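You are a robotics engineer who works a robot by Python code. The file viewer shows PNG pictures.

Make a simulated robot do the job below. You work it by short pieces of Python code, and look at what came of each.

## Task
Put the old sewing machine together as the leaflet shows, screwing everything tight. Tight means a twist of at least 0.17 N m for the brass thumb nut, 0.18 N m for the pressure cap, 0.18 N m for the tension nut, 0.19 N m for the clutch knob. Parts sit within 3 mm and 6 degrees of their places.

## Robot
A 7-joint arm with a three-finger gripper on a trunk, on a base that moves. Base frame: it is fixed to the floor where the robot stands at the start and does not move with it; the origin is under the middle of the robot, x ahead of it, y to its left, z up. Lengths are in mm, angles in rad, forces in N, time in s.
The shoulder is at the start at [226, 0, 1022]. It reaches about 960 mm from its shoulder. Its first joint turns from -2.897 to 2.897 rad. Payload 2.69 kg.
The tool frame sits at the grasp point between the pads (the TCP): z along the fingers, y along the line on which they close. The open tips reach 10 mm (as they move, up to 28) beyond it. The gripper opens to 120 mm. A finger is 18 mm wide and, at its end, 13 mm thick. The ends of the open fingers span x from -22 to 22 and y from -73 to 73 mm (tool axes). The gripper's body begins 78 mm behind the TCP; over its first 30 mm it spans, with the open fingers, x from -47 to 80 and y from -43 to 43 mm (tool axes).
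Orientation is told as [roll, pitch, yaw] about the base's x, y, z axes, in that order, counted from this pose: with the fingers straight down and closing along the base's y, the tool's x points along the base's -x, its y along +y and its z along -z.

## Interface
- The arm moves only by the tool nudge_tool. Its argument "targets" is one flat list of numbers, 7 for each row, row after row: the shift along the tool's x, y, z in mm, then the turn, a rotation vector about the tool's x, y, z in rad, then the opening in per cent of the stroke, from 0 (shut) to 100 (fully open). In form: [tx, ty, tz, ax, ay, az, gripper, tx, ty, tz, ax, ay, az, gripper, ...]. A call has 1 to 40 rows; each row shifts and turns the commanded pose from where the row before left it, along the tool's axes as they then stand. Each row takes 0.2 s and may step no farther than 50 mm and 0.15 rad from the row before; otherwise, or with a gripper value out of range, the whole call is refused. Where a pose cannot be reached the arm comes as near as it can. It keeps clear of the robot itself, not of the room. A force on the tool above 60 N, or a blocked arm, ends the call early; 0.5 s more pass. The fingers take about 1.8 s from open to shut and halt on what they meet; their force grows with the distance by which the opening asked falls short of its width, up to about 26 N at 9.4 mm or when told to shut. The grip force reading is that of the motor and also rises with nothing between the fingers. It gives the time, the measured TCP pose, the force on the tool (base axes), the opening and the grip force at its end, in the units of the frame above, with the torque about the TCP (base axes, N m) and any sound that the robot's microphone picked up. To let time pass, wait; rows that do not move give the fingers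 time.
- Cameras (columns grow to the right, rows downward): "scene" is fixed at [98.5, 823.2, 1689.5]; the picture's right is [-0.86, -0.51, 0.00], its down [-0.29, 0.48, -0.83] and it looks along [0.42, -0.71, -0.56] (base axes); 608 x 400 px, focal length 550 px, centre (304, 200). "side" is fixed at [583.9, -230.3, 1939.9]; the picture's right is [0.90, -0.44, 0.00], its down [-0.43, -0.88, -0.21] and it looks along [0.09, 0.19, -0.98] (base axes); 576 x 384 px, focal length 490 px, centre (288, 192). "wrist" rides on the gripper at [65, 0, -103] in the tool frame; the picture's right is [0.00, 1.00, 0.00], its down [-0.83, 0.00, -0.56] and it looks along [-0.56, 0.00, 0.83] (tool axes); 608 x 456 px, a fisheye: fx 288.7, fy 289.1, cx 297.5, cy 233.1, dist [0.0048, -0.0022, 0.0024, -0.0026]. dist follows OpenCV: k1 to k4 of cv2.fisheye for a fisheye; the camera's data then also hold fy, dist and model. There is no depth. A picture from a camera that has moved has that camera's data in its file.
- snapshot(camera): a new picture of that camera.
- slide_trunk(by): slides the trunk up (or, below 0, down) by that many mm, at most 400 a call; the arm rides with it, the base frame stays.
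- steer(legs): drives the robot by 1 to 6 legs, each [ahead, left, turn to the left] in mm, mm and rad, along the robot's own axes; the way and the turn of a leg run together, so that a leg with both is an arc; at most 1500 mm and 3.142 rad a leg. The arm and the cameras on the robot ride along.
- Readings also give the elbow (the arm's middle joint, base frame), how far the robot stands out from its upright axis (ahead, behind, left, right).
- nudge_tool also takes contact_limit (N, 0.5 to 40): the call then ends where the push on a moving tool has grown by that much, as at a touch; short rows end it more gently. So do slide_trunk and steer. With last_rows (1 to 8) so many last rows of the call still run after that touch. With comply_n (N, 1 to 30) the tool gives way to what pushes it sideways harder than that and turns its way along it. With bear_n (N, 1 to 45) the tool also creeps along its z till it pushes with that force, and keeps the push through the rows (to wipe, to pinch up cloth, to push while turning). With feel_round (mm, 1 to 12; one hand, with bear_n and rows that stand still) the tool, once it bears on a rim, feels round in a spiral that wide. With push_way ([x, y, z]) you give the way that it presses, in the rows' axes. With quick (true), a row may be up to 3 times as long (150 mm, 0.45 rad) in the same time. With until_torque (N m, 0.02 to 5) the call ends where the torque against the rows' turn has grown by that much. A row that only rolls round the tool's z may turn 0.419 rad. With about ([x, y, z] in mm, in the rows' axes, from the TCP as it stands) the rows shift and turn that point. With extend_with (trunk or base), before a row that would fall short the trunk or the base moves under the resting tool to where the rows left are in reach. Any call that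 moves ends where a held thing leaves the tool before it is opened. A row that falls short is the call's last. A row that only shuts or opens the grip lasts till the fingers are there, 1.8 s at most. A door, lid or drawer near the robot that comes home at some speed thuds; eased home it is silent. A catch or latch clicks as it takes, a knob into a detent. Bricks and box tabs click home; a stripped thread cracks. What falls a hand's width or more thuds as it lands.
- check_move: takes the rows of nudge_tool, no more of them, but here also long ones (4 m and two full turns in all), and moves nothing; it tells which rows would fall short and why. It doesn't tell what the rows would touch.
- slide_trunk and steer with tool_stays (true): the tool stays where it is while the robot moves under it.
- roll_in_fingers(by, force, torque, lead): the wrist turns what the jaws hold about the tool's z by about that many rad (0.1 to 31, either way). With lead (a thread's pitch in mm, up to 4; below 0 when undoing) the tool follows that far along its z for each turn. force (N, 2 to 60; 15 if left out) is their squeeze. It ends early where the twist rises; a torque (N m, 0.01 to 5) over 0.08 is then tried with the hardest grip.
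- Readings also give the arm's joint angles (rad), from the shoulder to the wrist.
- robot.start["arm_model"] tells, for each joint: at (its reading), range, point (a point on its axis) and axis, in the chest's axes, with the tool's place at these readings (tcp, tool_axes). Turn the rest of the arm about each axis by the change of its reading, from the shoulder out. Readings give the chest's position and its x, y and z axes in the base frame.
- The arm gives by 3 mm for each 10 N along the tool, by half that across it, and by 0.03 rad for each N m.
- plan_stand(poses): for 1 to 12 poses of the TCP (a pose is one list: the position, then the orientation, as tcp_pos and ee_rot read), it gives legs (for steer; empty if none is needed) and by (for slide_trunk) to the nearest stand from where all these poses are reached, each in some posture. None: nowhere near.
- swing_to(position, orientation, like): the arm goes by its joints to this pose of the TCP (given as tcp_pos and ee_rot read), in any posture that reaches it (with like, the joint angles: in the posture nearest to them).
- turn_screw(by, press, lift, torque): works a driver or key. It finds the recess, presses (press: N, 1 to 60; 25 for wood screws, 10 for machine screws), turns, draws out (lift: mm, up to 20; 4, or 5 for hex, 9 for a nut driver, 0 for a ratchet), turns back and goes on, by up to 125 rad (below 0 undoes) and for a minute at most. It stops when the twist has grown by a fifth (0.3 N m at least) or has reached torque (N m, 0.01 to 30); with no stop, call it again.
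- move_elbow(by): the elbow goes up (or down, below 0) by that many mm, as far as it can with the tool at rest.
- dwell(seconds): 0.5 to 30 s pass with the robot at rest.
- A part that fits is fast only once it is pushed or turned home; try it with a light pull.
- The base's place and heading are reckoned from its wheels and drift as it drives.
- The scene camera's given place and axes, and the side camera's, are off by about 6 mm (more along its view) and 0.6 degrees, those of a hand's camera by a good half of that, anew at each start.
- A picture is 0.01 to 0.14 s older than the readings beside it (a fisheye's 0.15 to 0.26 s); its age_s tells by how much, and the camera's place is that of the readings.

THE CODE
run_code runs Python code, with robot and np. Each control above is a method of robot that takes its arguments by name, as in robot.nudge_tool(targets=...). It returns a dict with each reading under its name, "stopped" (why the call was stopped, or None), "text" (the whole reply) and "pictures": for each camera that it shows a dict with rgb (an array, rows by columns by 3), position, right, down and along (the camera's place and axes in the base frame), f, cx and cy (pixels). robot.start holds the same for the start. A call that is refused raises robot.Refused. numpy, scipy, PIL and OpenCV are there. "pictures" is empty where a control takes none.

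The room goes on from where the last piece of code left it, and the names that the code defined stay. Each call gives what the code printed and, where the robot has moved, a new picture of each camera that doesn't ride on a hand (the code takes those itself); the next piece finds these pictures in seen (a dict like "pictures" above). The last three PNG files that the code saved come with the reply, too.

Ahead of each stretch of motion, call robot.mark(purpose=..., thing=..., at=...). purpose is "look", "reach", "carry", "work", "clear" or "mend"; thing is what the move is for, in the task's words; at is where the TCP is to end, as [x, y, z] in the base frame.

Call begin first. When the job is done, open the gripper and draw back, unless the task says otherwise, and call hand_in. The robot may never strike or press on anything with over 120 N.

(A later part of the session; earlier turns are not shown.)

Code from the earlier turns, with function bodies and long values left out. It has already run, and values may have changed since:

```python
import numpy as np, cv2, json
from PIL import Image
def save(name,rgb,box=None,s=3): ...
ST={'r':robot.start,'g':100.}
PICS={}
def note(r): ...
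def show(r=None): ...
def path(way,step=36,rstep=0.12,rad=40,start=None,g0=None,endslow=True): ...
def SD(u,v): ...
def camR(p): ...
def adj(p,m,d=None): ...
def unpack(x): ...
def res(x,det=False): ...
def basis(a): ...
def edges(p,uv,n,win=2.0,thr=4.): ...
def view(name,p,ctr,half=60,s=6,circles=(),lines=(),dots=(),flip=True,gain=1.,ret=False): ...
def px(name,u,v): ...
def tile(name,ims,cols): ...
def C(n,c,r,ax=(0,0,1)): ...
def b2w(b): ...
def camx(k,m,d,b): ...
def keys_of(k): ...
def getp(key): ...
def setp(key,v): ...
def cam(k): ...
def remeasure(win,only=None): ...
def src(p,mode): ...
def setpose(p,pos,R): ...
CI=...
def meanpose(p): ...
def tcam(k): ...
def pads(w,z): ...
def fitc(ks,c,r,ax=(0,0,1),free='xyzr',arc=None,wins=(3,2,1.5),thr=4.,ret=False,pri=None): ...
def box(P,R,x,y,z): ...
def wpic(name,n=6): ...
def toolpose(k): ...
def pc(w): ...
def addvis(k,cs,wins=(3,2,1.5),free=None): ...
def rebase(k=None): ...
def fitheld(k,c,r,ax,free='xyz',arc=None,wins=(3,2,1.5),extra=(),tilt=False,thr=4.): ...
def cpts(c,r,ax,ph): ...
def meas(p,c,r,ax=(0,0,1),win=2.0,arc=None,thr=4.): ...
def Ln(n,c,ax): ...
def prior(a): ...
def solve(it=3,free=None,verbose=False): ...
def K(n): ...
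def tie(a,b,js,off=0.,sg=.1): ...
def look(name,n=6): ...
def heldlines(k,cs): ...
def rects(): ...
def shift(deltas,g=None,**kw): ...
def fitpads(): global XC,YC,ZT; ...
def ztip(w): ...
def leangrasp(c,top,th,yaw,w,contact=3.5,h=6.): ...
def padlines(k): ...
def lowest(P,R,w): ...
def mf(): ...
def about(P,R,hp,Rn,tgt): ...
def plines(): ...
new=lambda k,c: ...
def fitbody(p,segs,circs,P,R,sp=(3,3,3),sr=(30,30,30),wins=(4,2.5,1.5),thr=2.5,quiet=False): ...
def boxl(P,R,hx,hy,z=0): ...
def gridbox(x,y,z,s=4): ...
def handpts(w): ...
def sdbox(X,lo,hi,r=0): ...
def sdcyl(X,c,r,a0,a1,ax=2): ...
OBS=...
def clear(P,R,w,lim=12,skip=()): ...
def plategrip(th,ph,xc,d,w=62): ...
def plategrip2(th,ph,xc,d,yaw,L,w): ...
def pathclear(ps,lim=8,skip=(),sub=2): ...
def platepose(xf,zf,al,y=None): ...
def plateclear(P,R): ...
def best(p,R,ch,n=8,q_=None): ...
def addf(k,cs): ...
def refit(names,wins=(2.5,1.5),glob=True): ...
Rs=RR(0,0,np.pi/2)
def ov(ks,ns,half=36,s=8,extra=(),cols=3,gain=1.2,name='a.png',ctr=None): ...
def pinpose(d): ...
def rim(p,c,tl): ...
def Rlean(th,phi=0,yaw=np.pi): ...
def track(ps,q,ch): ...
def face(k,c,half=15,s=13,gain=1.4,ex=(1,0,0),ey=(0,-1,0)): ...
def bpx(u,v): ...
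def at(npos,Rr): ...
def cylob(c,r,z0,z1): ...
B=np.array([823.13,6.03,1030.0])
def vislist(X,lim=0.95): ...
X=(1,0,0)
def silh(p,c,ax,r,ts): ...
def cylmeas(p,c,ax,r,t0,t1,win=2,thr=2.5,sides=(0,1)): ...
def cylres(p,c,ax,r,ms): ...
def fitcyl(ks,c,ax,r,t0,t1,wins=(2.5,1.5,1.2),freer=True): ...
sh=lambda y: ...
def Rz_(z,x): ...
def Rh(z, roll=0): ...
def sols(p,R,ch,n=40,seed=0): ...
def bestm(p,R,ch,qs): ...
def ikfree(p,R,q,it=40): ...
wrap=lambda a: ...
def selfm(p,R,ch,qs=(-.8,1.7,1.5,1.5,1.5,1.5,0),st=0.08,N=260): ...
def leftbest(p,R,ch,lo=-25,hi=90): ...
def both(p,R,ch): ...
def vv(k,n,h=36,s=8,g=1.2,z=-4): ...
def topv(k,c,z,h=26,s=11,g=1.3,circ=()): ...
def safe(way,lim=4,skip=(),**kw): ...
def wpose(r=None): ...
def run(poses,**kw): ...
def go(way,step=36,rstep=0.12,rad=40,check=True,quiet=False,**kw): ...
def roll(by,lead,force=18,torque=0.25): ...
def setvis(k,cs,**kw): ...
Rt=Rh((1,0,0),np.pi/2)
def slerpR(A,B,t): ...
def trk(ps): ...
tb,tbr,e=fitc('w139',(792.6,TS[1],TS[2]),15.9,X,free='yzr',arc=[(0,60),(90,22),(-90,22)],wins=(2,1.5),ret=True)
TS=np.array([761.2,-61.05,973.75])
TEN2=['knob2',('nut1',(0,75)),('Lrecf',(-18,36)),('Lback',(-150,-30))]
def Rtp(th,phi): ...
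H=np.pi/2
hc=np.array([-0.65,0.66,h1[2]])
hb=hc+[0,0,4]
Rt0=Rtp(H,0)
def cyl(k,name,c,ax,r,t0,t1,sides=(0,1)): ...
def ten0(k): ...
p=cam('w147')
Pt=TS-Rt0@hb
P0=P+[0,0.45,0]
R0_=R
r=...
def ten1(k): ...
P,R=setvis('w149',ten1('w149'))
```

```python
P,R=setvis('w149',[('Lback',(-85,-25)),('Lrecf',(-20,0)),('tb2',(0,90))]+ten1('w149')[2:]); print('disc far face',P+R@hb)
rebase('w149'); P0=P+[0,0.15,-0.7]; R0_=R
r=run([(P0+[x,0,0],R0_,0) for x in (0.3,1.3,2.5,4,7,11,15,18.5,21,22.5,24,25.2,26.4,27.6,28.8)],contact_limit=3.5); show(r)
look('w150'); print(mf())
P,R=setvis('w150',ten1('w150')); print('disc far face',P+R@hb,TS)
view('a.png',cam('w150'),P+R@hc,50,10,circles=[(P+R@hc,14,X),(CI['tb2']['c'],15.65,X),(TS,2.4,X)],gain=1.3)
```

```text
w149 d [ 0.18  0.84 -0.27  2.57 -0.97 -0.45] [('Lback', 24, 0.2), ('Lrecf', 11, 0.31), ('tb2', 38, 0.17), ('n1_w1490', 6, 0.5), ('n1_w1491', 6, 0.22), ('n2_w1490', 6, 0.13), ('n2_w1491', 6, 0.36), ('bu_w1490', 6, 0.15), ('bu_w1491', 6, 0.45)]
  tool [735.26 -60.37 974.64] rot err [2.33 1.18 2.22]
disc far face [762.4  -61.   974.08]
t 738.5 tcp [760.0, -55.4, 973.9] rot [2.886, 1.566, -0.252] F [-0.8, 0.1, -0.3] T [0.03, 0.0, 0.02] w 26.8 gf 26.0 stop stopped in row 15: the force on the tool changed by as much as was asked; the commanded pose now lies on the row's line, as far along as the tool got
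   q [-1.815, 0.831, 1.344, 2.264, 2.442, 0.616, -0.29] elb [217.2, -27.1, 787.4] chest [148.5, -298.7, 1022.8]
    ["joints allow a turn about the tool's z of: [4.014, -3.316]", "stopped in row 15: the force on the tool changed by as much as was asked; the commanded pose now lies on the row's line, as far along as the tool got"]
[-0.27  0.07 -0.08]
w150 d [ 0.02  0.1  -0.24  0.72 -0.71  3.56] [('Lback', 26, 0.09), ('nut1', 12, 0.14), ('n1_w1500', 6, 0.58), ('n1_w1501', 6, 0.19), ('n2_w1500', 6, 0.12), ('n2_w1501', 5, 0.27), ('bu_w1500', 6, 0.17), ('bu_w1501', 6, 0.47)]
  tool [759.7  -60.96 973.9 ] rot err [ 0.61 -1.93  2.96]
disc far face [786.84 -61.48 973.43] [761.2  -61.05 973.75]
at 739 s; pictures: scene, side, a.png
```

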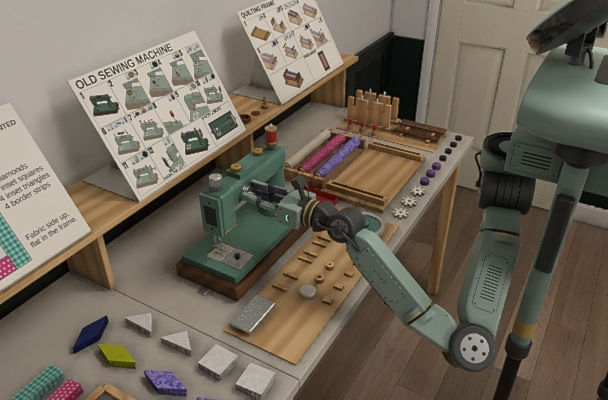

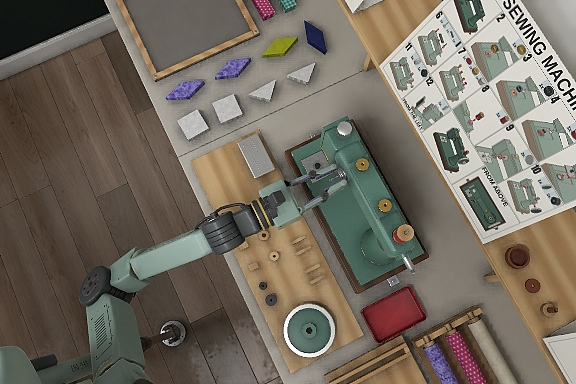

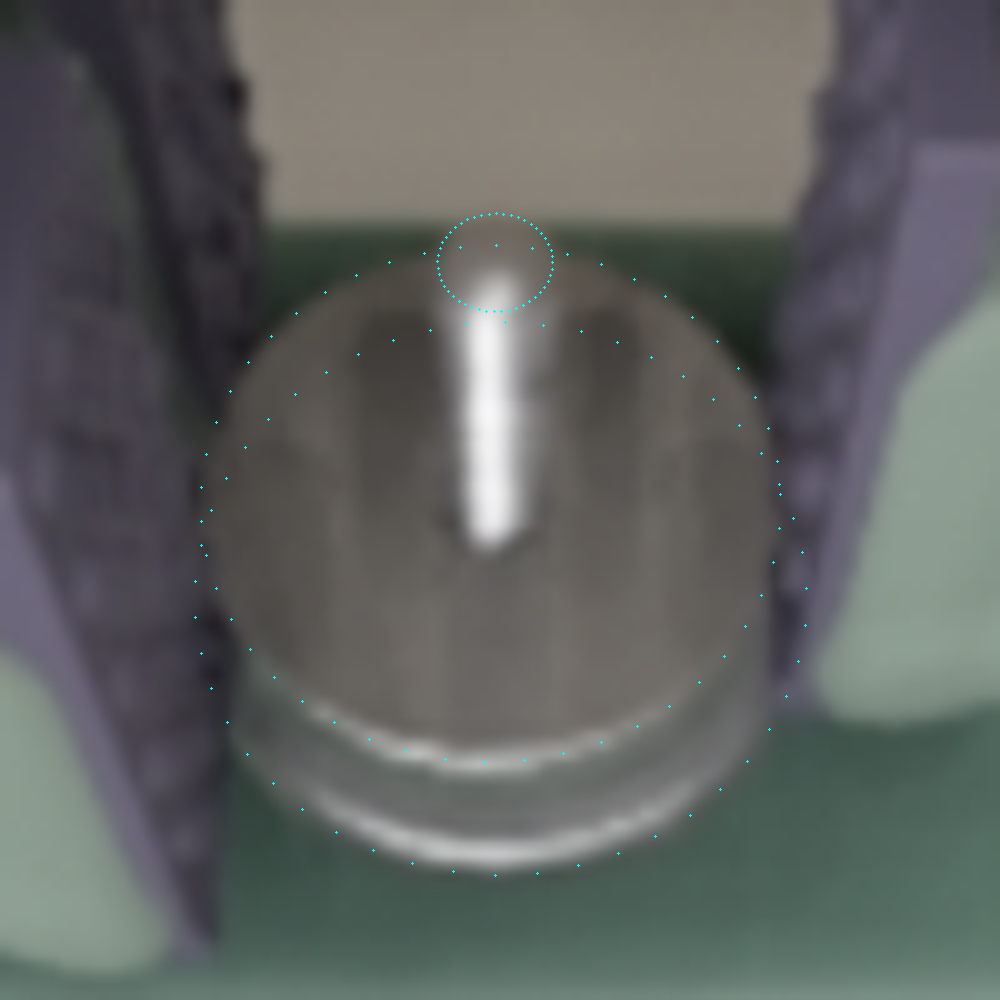

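```python
rebase('w150'); P,R=ST['cmd']; g=pc(36)
robot.mark(purpose='clear',thing='tension disc',at=(P+[-36,0,0]).tolist())
r=shift([(0,0,0,g)])
look('w151')
sp=CI['tspr']['c']
Pg=np.array([sp[0],sp[1],0])-Rs@np.array([-0.65,0.6,0]); Pg[2]=795.9
robot.mark(purpose='reach',thing='tension spring',at=Pg.tolist())
g2=pc(29)
way=[(P+[-36,0,0],Rt0,g),(np.array([695,-75,940.]),Rtp(.75*H,.2*H),g),(np.array([660,-100,900.]),Rtp(.5*H,.45*H),g2),(np.array([612,-135,868.]),Rtp(.25*H,.72*H),g2),(Pg+[10,6,48],Rs,g2),(Pg+[0,0,19],Rs,g2)]
ps=path(way,38,.13,25); print(len(ps),pathclear(ps,6)); trk(ps)
r=safe(way,lim=3,step=38,rstep=.13,rad=25)
look('w152')
tile('a.png',[np.array(Image.fromarray(np.uint8(PICS[k]['rgb'][::-1,::-1])).resize((912,684),Image.LANCZOS)) for k in ('w151','w152')],2)
```

```text
t 739.6 tcp [760.1, -55.5, 973.8] rot [2.872, 1.564, -0.265] F [0.9, 0.2, 0.3] T [-0.02, 0.02, 0.02] w 35.4 gf 0.0 stop None
   q [-1.815, 0.831, 1.344, 2.264, 2.442, 0.616, -0.29] elb [217.2, -27.1, 787.4] chest [148.5, -298.7, 1022.7]
    ['mean force: [-0.26, 0.08, -0.15]', "joints allow a turn about the tool's z of: [4.014, -3.316]"]
21 []
0.000 0.26 [-1.89  0.84  1.37  2.31  2.4   0.61 -0.27] [195.46 -29.83 786.63]
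0.000 0.21 [-1.96  0.9   1.4   2.35  2.34  0.65 -0.24] [172.37 -22.08 802.43]
0.000 0.19 [-1.97  0.99  1.4   2.37  2.29  0.71 -0.22] [163.24  -5.08 829.43]
0.000 0.18 [-1.97  1.08  1.4   2.39  2.25  0.77 -0.2 ] [157.42   9.74 857.16]
0.000 0.16 [-1.96  1.16  1.4   2.4   2.21  0.84 -0.18] [154.94  22.47 885.11]
0.000 0.16 [-1.95  1.25  1.4   2.41  2.14  0.89 -0.14] [153.05  32.67 913.54]
0.000 0.16 [-1.95  1.33  1.4   2.41  2.07  0.92 -0.07] [152.31  40.28 940.99]
0.000 0.15 [-1.93  1.4   1.4   2.41  2.    0.96 -0.01] [154.86  46.17 966.78]
0.000 0.15 [-1.91  1.47  1.4   2.41  1.95  1.    0.05] [160.46  50.69 990.95]
0.000 0.15 [-1.89  1.53  1.41  2.41  1.89  1.05  0.1 ] [ 168.14   53.85 1013.61]
0.000 0.16 [-1.88  1.58  1.41  2.41  1.81  1.08  0.2 ] [ 173.52   55.03 1032.08]
0.000 0.16 [-1.85  1.63  1.41  2.4   1.73  1.12  0.28] [ 181.25   55.74 1048.86]
0.000 0.17 [-1.83  1.67  1.41  2.4   1.67  1.16  0.36] [ 191.33   56.04 1064.2 ]
0.000 0.17 [-1.79  1.71  1.42  2.4   1.62  1.21  0.42] [ 203.56   55.86 1078.4 ]
0.000 0.17 [-1.76  1.74  1.43  2.39  1.56  1.26  0.5 ] [ 214.68   55.29 1088.91]
0.000 0.18 [-1.74  1.76  1.43  2.38  1.5   1.3   0.59] [ 224.41   54.77 1095.59]
0.000 0.19 [-1.71  1.78  1.44  2.38  1.44  1.35  0.67] [ 236.08   54.08 1101.6 ]
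0.000 0.19 [-1.67  1.8   1.46  2.37  1.39  1.4   0.74] [ 249.57   53.06 1106.95]
0.000 0.19 [-1.62  1.81  1.48  2.37  1.35  1.44  0.8 ] [ 264.84   51.6  1111.34]
0.000 0.17 [-1.61  1.8   1.53  2.4   1.38  1.43  0.79] [ 268.35   52.83 1105.57]
0.000 0.15 [-1.61  1.79  1.56  2.42  1.42  1.42  0.78] [ 268.38   53.96 1100.6 ]
t 744.7 tcp [542.7, -176.3, 816.3] rot [0.008, 0.001, 1.572] F [0.0, 0.7, 0.2] T [-0.02, -0.04, 0.02] w 29.2 gf 0.1 stop None
   q [-1.604, 1.766, 1.548, 2.416, 1.419, 1.443, 0.77] elb [271.5, 52.8, 1092.7] chest [148.5, -298.7, 1022.3]
    ["joints allow a turn about the tool's z of: [2.269, -2.443]"]
   world [ 542.4 -182.4  816.3] err [-0.88 -0.83  1.4 ] [-1.    8.   -0.46]
at 745 s; pictures: scene, side, a.png
```

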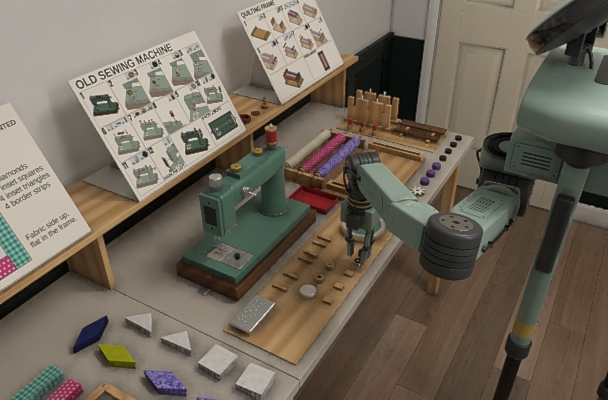

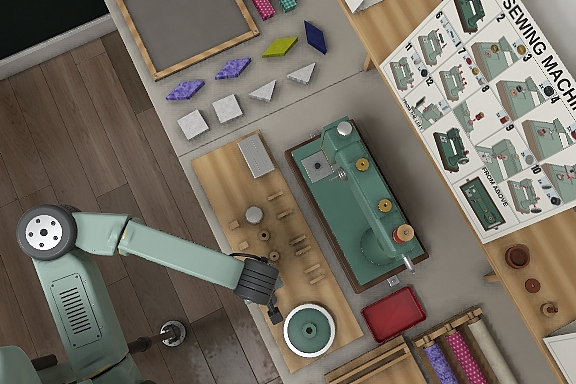

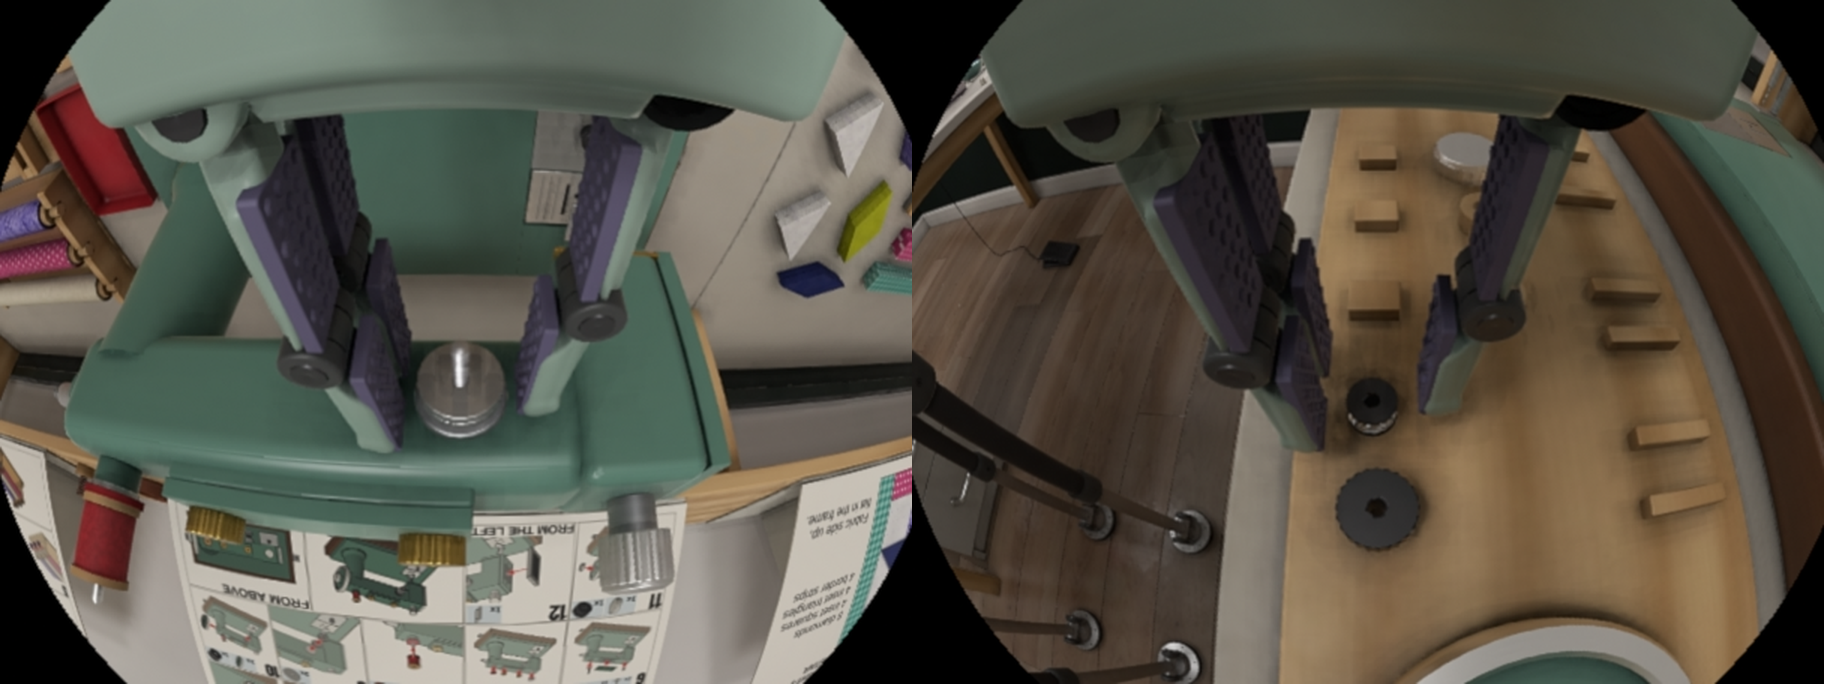

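```python
CI['tnut']['c']=np.array([544.7,-218.7,777.3]); CI['tnut']['r']=13.6
P,R=setvis('w152',['tspr','clutch_o',('rim_i',(0,0.1))][:2])
for k in ['w130','w144','w124','w122','w123','w99','w152','w146']: addf(k,['tnut'])
refit(['tnut','tspr'],wins=(3,2,1.5),glob=False)
P,R=setvis('w152',['tspr','clutch_o','tnut'])
c,rr=fitc('w152',CI['tspr']['c'],9.3,free='xyr',thr=2.5)
c2,r2=fitc('w152',CI['tspr']['c'],2.9,free='xyr',thr=2.)
c3,r3=fitc('w152',CI['tnut']['c'],2.8,free='xyr',thr=2.)
tile('a.png',[view('x',cam('w152'),c,36,10,circles=[(c,rr),(c2,r2),(c-[0,0,10.8],rr)],ret=True,gain=1.8),view('x',cam('w152'),c3,36,10,circles=[(CI['tnut']['c'],CI['tnut']['r']),(c3,r3)],ret=True,gain=1.8)],2)
```

```text
w152 d [ 1.19  0.05 -0.27 -1.53 -0.63  2.45] [('tspr', 50, 0.15), ('clutch_o', 44, 0.28)]
  tool [ 543.49 -181.89  815.78] rot err [-2.3   7.14  2.09]
tnut [ 545.08 -219.38  778.85] 13.16 None
tspr [ 542.59 -180.76  776.88] 9.36 None
w152 d [ 1.04  0.12 -0.93  0.25 -0.88  2.02] [('tspr', 50, 0.23), ('clutch_o', 44, 0.22), ('tnut', 80, 0.47)]
  tool [ 543.39 -181.63  815.23] rot err [-0.52  6.89  1.67]
  circle [ 542.55 -180.74  776.88] r 9.23 n 50 mad 0.12
  circle [ 542.61 -180.73  776.88] r 2.76 n 15 mad 0.15
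  circle [ 544.75 -219.2   778.85] r 3.16 n 19 mad 0.14
at 745 s; pictures: a.png
```

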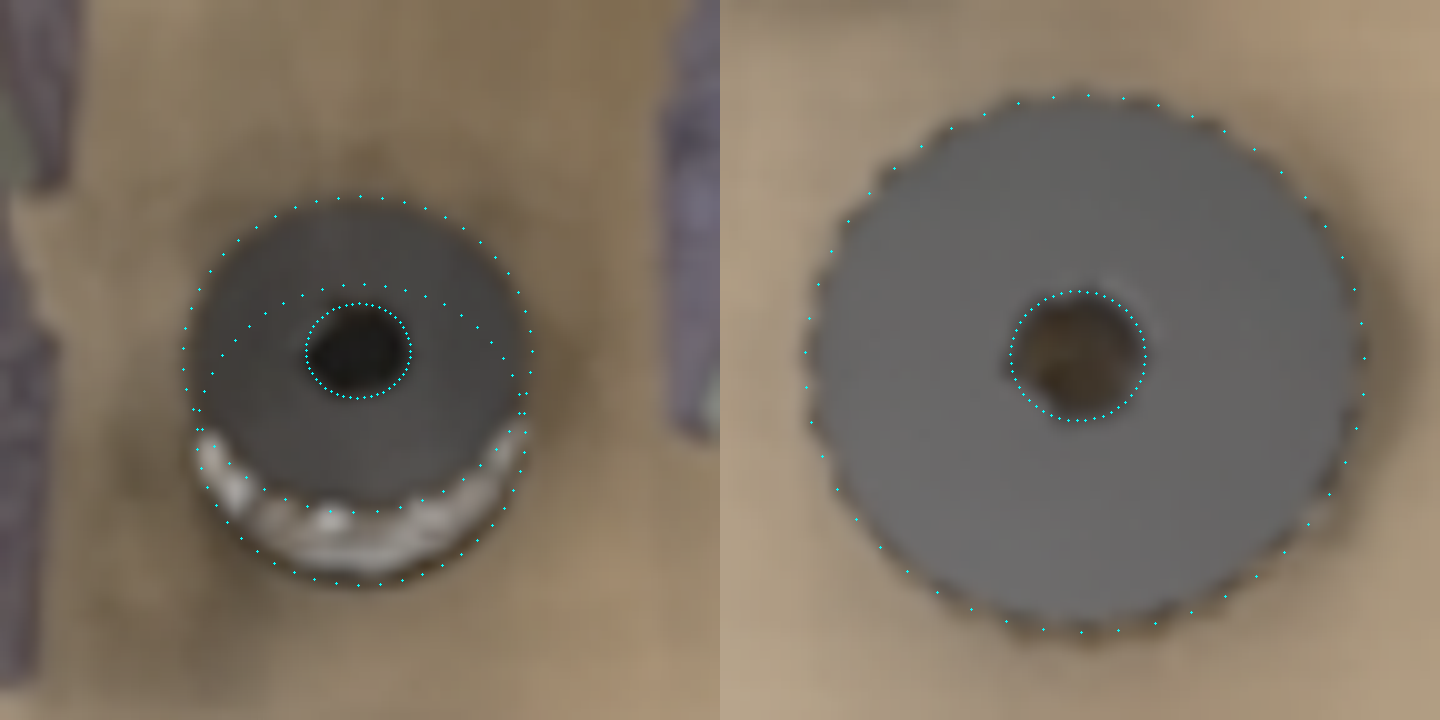

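```python
rebase('w152')
Pg=np.array([542.57,-180.74,0])-Rs@np.array([-0.65,0.5,0]); Pg[2]=795.7
r=go([(Pg,Rs,pc(27))],step=7,contact_limit=3)
look('w153'); P,R=setvis('w153',['tspr','clutch_o','tnut'])
dt=R.T@(np.array([542.57,-180.74,776.88])-P); print('spring in tool',dt)
rebase('w153'); corr=R@(dt-[-0.65,0.5,18.8]); print(corr); corr=np.where(np.abs(corr)<0.6,0,corr)
r=shift([(*corr,pc(23)),(0,0,0,0),(0,0,0,0),(0,0,0,0)])
robot.mark(purpose='carry',thing='tension spring',at=[754,-61,973.8])
r=shift([(0,0,1.5),(0,0,2.5)])
r=note(robot.dwell(seconds=1.0)); show(r)
look('w154')
hc,ha,cs=fitheld('w154',(-0.65,0.5,18.8),2.76,(0,0,1),free='xyz',extra=[(0,9.23,None)],thr=2.)
view('a.png',tcam('w154'),hc,40,12,circles=cs+[(hc+[0,0,10.6],9.23,(0,0,1))],gain=1.8)
```

```text
t 746.7 tcp [542.6, -175.5, 796.7] rot [-0.001, -0.004, 1.567] F [0.0, -0.2, 0.4] T [0.01, 0.02, 0.0] w 27.2 gf 0.0 stop None
   q [-1.604, 1.745, 1.606, 2.424, 1.484, 1.419, 0.768] elb [269.2, 57.8, 1083.9] chest [148.5, -298.7, 1022.3]
    ["joints allow a turn about the tool's z of: [2.094, -3.665]"]
   world [ 542.3 -181.6  796.7] err [-0.77 -0.21  1.  ] [ 4.   -1.01 -5.46]
w153 d [ 0.85  0.59 -0.71  0.39 -0.3   0.6 ] [('tspr', 45, 0.26), ('clutch_o', 45, 0.47), ('tnut', 82, 0.39)]
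  tool [ 542.77 -180.21  795.79] rot err [ 4.17 -1.01 -5.12]
spring in tool [ 0.61  0.21 18.9 ]
[ 0.28 -1.26 -0.11]
t 748.5 tcp [541.3, -175.6, 795.6] rot [-0.001, -0.004, 1.567] F [0.3, 0.2, -0.4] T [0.02, 0.01, -0.01] w 17.2 gf 25.9 stop None
   q [-1.602, 1.747, 1.606, 2.428, 1.484, 1.419, 0.764] elb [271.2, 60.0, 1081.1] chest [148.5, -298.7, 1022.3]
    ['mean force: [0.26, 0.07, -0.13]', "joints allow a turn about the tool's z of: [2.094, -3.665]"]
t 749.2 tcp [541.4, -175.6, 800.0] rot [-0.001, -0.004, 1.567] F [0.8, -0.4, -0.5] T [-0.01, 0.0, 0.04] w 17.2 gf 25.6 stop None
   q [-1.602, 1.751, 1.593, 2.428, 1.471, 1.422, 0.764] elb [268.9, 58.2, 1086.4] chest [148.4, -298.7, 1022.3]
    ["joints allow a turn about the tool's z of: [2.094, -3.491]"]
t 750.2 tcp [541.6, -175.6, 799.8] rot [-0.001, -0.004, 1.567] F [0.1, 0.7, 0.8] T [-0.01, 0.0, 0.02] w 17.2 gf 25.6 stop None
   q [-1.602, 1.751, 1.595, 2.428, 1.473, 1.422, 0.764] elb [268.9, 58.2, 1086.4] chest [148.5, -298.7, 1022.3]
    ['mean force: [-0.08, 0.13, -0.06]']
  held [-0.82  0.71 18.73] r 2.76 axis [  0.   0. 100.] n 68 mad 0.21
at 751 s; pictures: scene, side, a.png
```

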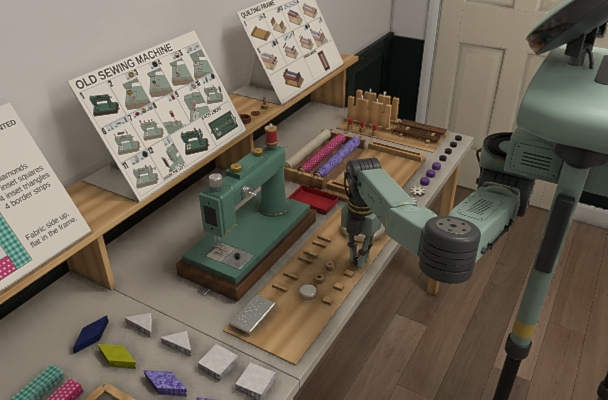

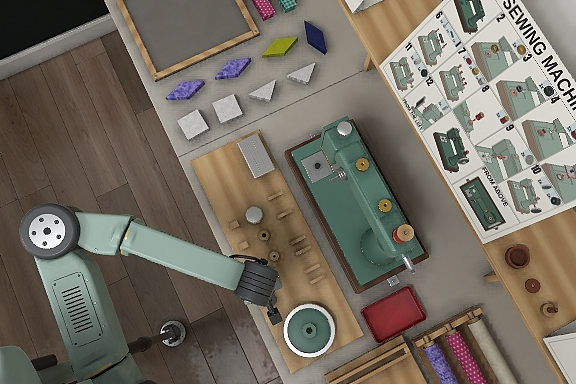

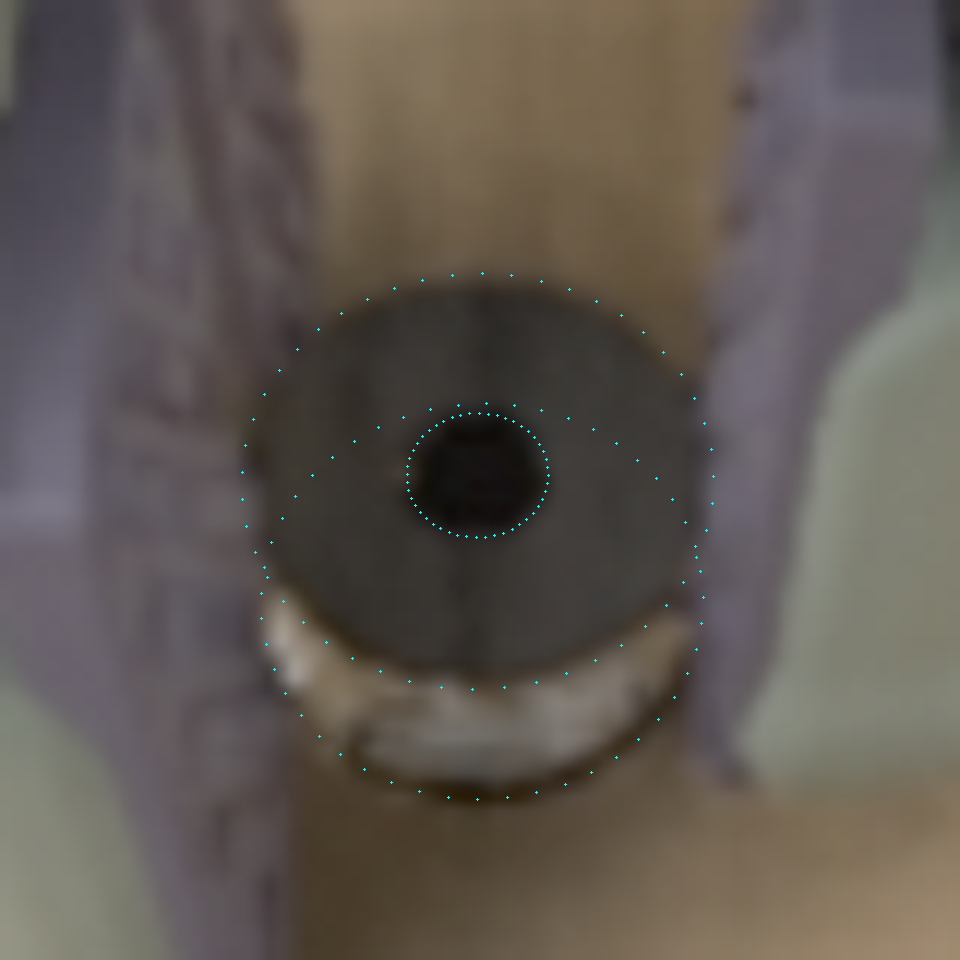

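```python
P,R=setvis('w154',['clutch_o','tnut']); rebase('w154')
OBS.pop('tspr',None)
hc=np.array([-0.72,0.7,18.7]); hb=hc+[0,0,10.6]
Ph=TS+[-9,0,0]-Rt@hb
way=[(P+[4,4,26],Rs,0),(np.array([612,-132,872.]),Rtp(.27*H,H),0),(np.array([665,-90,915.]),Rtp(.6*H,H),0),(Ph+[-12,0,-2],Rt,0),(Ph,Rt,0)]
ps=path(way,36,.12,30); print(len(ps),pathclear(ps,6)); trk(ps[::1])
r=safe(way,lim=3,step=36,rad=30)
look('w155'); print(mf())
TEN=['knob2',('nut1',(0,75)),('Lrecf',(-18,36)),('Lback',(-150,-30)),('tb2',(0,80))]
P,R=setvis('w155',TEN); print('far face',P+R@hb,TS)
h2,ha,cs=fitheld('w155',hc,2.76,(0,0,1),free='xy',extra=[(0,9.23,None)],thr=2.)
view('a.png',cam('w155'),tb+[-15,0,0],50,10,circles=[(CI['tb2']['c'],15.65,X),(P+R@hc,9.23,X),(P+R@hc,2.76,X),(np.r_[783.7,TS[1],TS[2]-.4],14,X),(np.r_[783.7,TS[1:]],2.4,X)],gain=1.4)
```

```text
w154 d [ 0.9  -0.03 -1.18  0.17 -0.46  0.1 ] [('clutch_o', 42, 0.51), ('tnut', 83, 0.29)]
  tool [ 542.46 -181.52  798.66] rot err [-0.1  -0.01 -1.04]
16 []
0.000 0.16 [-1.62  1.77  1.55  2.41  1.42  1.44  0.79] [ 267.96   55.4  1093.49]
0.000 0.16 [-1.66  1.76  1.49  2.41  1.44  1.41  0.82] [ 251.27   55.71 1094.56]
0.000 0.16 [-1.71  1.74  1.45  2.41  1.5   1.36  0.85] [ 232.88   56.52 1088.7 ]
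0.000 0.16 [-1.76  1.72  1.42  2.41  1.57  1.31  0.88] [ 216.32   56.93 1079.99]
0.000 0.15 [-1.8   1.68  1.4   2.41  1.64  1.25  0.91] [ 200.54   56.85 1068.33]
0.000 0.14 [-1.85  1.64  1.39  2.43  1.71  1.18  0.92] [ 184.17   55.89 1053.37]
0.000 0.13 [-1.89  1.59  1.39  2.44  1.8   1.11  0.94] [ 169.12   53.94 1035.59]
0.000 0.12 [-1.92  1.53  1.4   2.44  1.89  1.03  0.96] [ 156.49   51.04 1015.31]
0.000 0.12 [-1.95  1.47  1.41  2.44  1.98  0.96  0.97] [146.48  47.06 992.73]
0.000 0.12 [-1.98  1.41  1.43  2.45  2.08  0.88  0.98] [138.56  41.62 968.16]
0.000 0.12 [-2.    1.33  1.45  2.45  2.17  0.81  0.99] [133.13  34.47 941.55]
0.000 0.13 [-2.02  1.25  1.47  2.44  2.27  0.73  1.01] [131.11  25.62 913.37]
0.000 0.14 [-2.03  1.17  1.49  2.42  2.35  0.65  1.03] [132.67  15.08 884.61]
0.000 0.17 [-2.03  1.09  1.5   2.4   2.43  0.56  1.05] [137.83   3.1  856.45]
0.000 0.20 [-2.02  1.02  1.51  2.37  2.49  0.49  1.07] [145.33  -6.44 835.82]
0.000 0.22 [-1.98  1.02  1.49  2.35  2.5   0.5   1.06] [158.04  -2.84 834.9 ]
t 754.3 tcp [722.5, -55.9, 976.8] rot [-1.575, 0.001, 1.573] F [0.4, 0.2, -0.1] T [-0.01, 0.01, 0.01] w 17.2 gf 26.2 stop None
   q [-1.977, 1.004, 1.48, 2.347, 2.496, 0.508, 1.079] elb [160.2, -1.0, 831.2] chest [148.5, -298.7, 1022.3]
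    ["joints allow a turn about the tool's z of: [2.443, -4.887]"]
   world [722.4  -62.29 976.8 ] err [-0.5  -0.52  2.35] [-1.   -4.2   0.54]
[ 0.08 -0.18 -0.08]
w155 d [1.07 0.32 0.19 0.63 1.19 1.42] [('knob2', 19, 0.17), ('nut1', 12, 0.37), ('Lrecf', 29, 0.07), ('Lback', 40, 0.08), ('tb2', 31, 0.23)]
  tool [722.76 -60.97 976.72] rot err [-1.07  0.29  1.23]
far face [752.06 -60.22 976.02] [761.2  -61.05 973.75]
  held [-0.58  0.74 18.7 ] r 2.76 axis [  0.   0. 100.] n 69 mad 0.27
at 755 s; pictures: scene, side, a.png
```

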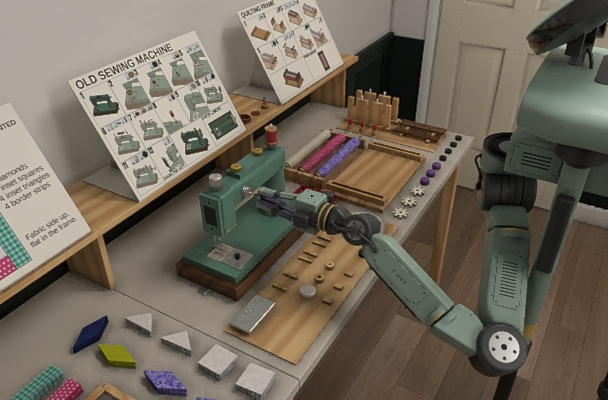

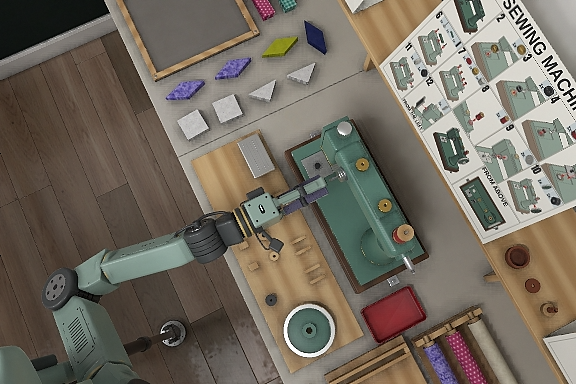

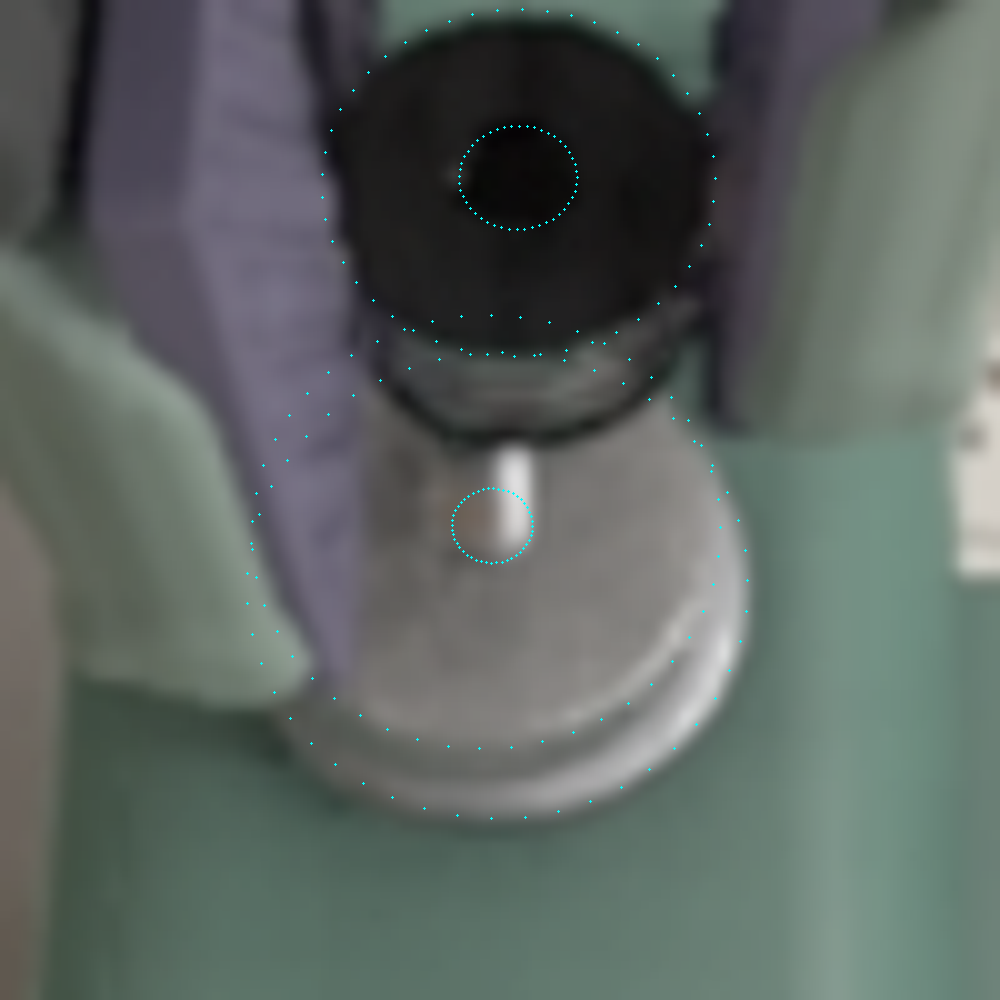

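```python
TS=np.array([761.2,-61.05,973.55])
rebase('w155'); d=TS-(P+R@hb); print(d)
r=shift([(3,d[1],d[2]),(2.3,0,0),(1.6,0,0)],contact_limit=2.5)
look('w156'); print(mf())
P,R=setvis('w156',TEN); print('far face',P+R@hb,TS)
```

```text
[ 9.14 -0.83 -2.47]
t 755.8 tcp [730.0, -55.5, 972.1] rot [-1.571, 0.002, 1.572] F [0.1, 0.1, -0.7] T [0.0, 0.02, -0.02] w 17.2 gf 25.4 stop None
   q [-1.953, 0.993, 1.477, 2.33, 2.508, 0.511, 1.079] elb [168.0, -2.2, 828.2] chest [148.5, -298.7, 1022.3]
    ["joints allow a turn about the tool's z of: [2.443, -4.887]"]
[0.19 0.01 0.14]
w156 d [ 0.76  0.27  1.12  1.13 -0.03  1.29] [('knob2', 19, 0.16), ('nut1', 15, 0.35), ('Lrecf', 29, 0.12), ('Lback', 40, 0.07), ('tb2', 30, 0.2)]
  tool [730.16 -61.38 973.85] rot err [ 0.18 -0.58 -0.5 ]
far face [759.46 -60.64 973.15] [761.2  -61.05 973.55]
at 756 s; pictures: scene, side
```

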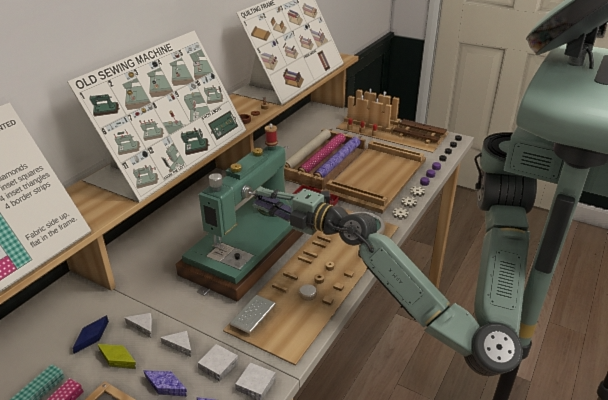

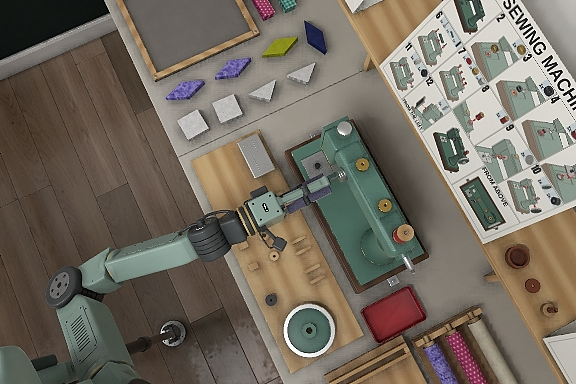

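```python
rebase('w156'); P0=P+[0,-0.3,0.25]; R0_=R
r=run([(P0+[x,0,0],R0_,0) for x in (0.6,1.4,2.3,3.2,4.2,5.4,7,9,11,13,15.5,18,20.5,22,23.5,24.8,26,27.2,28.4)],contact_limit=3.2); show(r)
look('w157'); print(mf())
P,R=setvis('w157',TEN2); print('far face',P+R@hb,TS)
view('a.png',cam('w157'),P+R@hc,50,10,circles=[(P+R@hc,9.23,X),(CI['tb2']['c'],15.65,X),(TS,2.4,X)],gain=1.4)
```

```text
t 760.2 tcp [752.0, -55.6, 973.5] rot [-1.571, 0.002, 1.572] F [-0.4, -0.5, 0.1] T [0.02, -0.03, -0.02] w 17.2 gf 26.2 stop stopped in row 17: the force on the tool changed by as much as was asked; the commanded pose now lies on the row's line, as far along as the tool got
   q [-1.871, 0.979, 1.442, 2.279, 2.536, 0.527, 1.073] elb [194.0, 0.0, 828.3] chest [148.5, -298.7, 1022.3]
    ["joints allow a turn about the tool's z of: [2.443, -4.887]", "stopped in row 17: the force on the tool changed by as much as was asked; the commanded pose now lies on the row's line, as far along as the tool got"]
[-0.15 -0.17 -0.21]
w157 d [ 1.14  0.78  0.38  0.34 -1.11 -0.04] [('knob2', 21, 0.19), ('nut1', 16, 0.25), ('Lrecf', 30, 0.09), ('Lback', 40, 0.07)]
  tool [752.83 -61.09 974.09] rot err [ 0.5  -1.53  0.16]
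far face [782.14 -60.38 973.43] [761.2  -61.05 973.55]
at 761 s; pictures: scene, side, a.png
```

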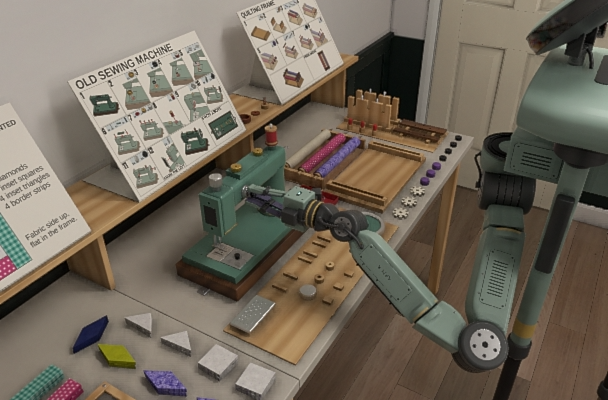

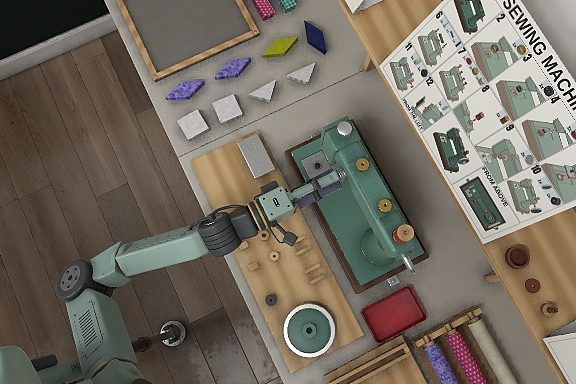

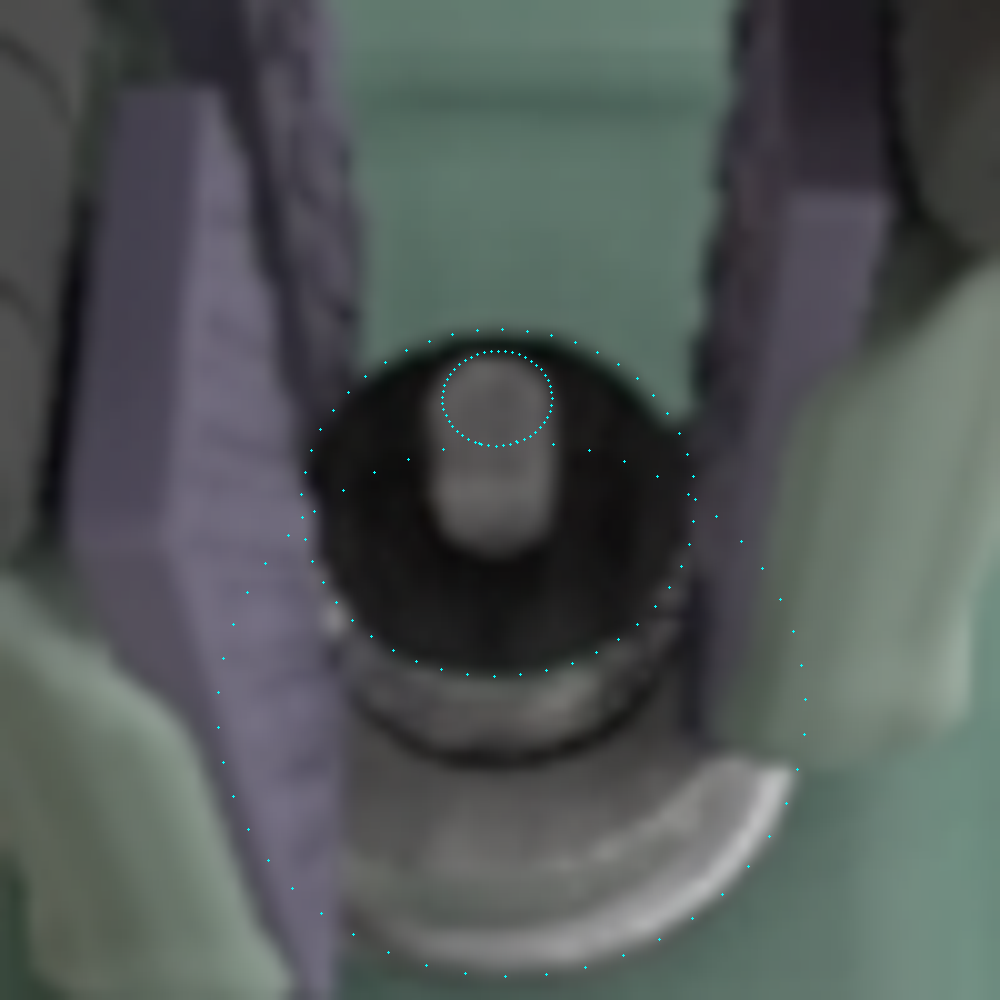

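```python
hub=CI['hub_o']['c']
cb,rb=fitc(['w130','w144','w131','w122'],hub-[0,0,11],15.9,free='z',arc=(0,60),wins=(4,3,2))
cr,rr_=fitc(['w130','w144','w131','w122'],np.r_[hub[:2],788.7],49,free='zr',wins=(3,2),arc=(180,50))
tile('a.png',[view('x',cam(k),hub+[0,0,-8],(100,100),4,circles=[(hub,15.9),(cb,15.9),(cr,rr_),(np.r_[hub[:2],786],61),(np.r_[hub[:2],766.3],58)],ret=True,gain=1.3) for k in ['w130','w131']],2)
Rw=Rh((0,1,0))
for bx,by in [(-20,-585),(-40,-575),(-60,-560),(-75,-545)]:
    ch=np.array([125.5+bx,by,1026.]); o=[]
    for y in (-352,-307):
        b=leftbest((823.5,y,974.2),Rw,ch); o.append(None if b is None else (round(float(b[0])),round(float(b[1]),2),b[2].round(2).tolist()))
    print(bx,by,'clutch',both((596,-21,797),Rs,ch),'tnut',both((545,-219,797),Rs,ch),'tens',both(TS+[-38,0,0],Rt,ch),o)
```

```text
circle [ 593.63 -317.91  783.3 ] r 15.90 n 71 mad 0.08
  circle [ 593.63 -317.91  788.3 ] r 49.63 n 50 mad 0.05
-20 -585 clutch (0.5, 0.51) tnut (0.5, 0.5) tens (0.87, 0.31) [(55, 0.08, [-0.38, 2.0, 2.46, 1.28, 2.08, 1.92, -2.2]), (54, 0.13, [-0.46, 1.99, 2.44, 1.27, 2.15, 1.87, -2.18])]
-40 -575 clutch (0.5, 0.5) tnut (0.5, 0.5) tens (0.86, 0.33) [(54, 0.09, [-0.34, 1.95, 2.45, 1.16, 2.11, 1.92, -2.14]), (52, 0.13, [-0.42, 1.95, 2.43, 1.16, 2.17, 1.87, -2.12])]
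-60 -560 clutch (0.51, 0.5) tnut (0.51, 0.51) tens (0.87, 0.35) [(52, 0.09, [-0.28, 1.9, 2.44, 1.04, 2.14, 1.91, -2.08]), (51, 0.14, [-0.36, 1.89, 2.42, 1.04, 2.19, 1.86, -2.06])]
-75 -545 clutch (0.5, 0.51) tnut (0.5, 0.49) tens (0.87, 0.36) [(53, 0.11, [-0.22, 1.86, 2.46, 0.92, 2.14, 1.9, -2.03]), (50, 0.15, [-0.31, 1.85, 2.41, 0.93, 2.22, 1.86, -2.01])]
at 761 s; pictures: a.png
```

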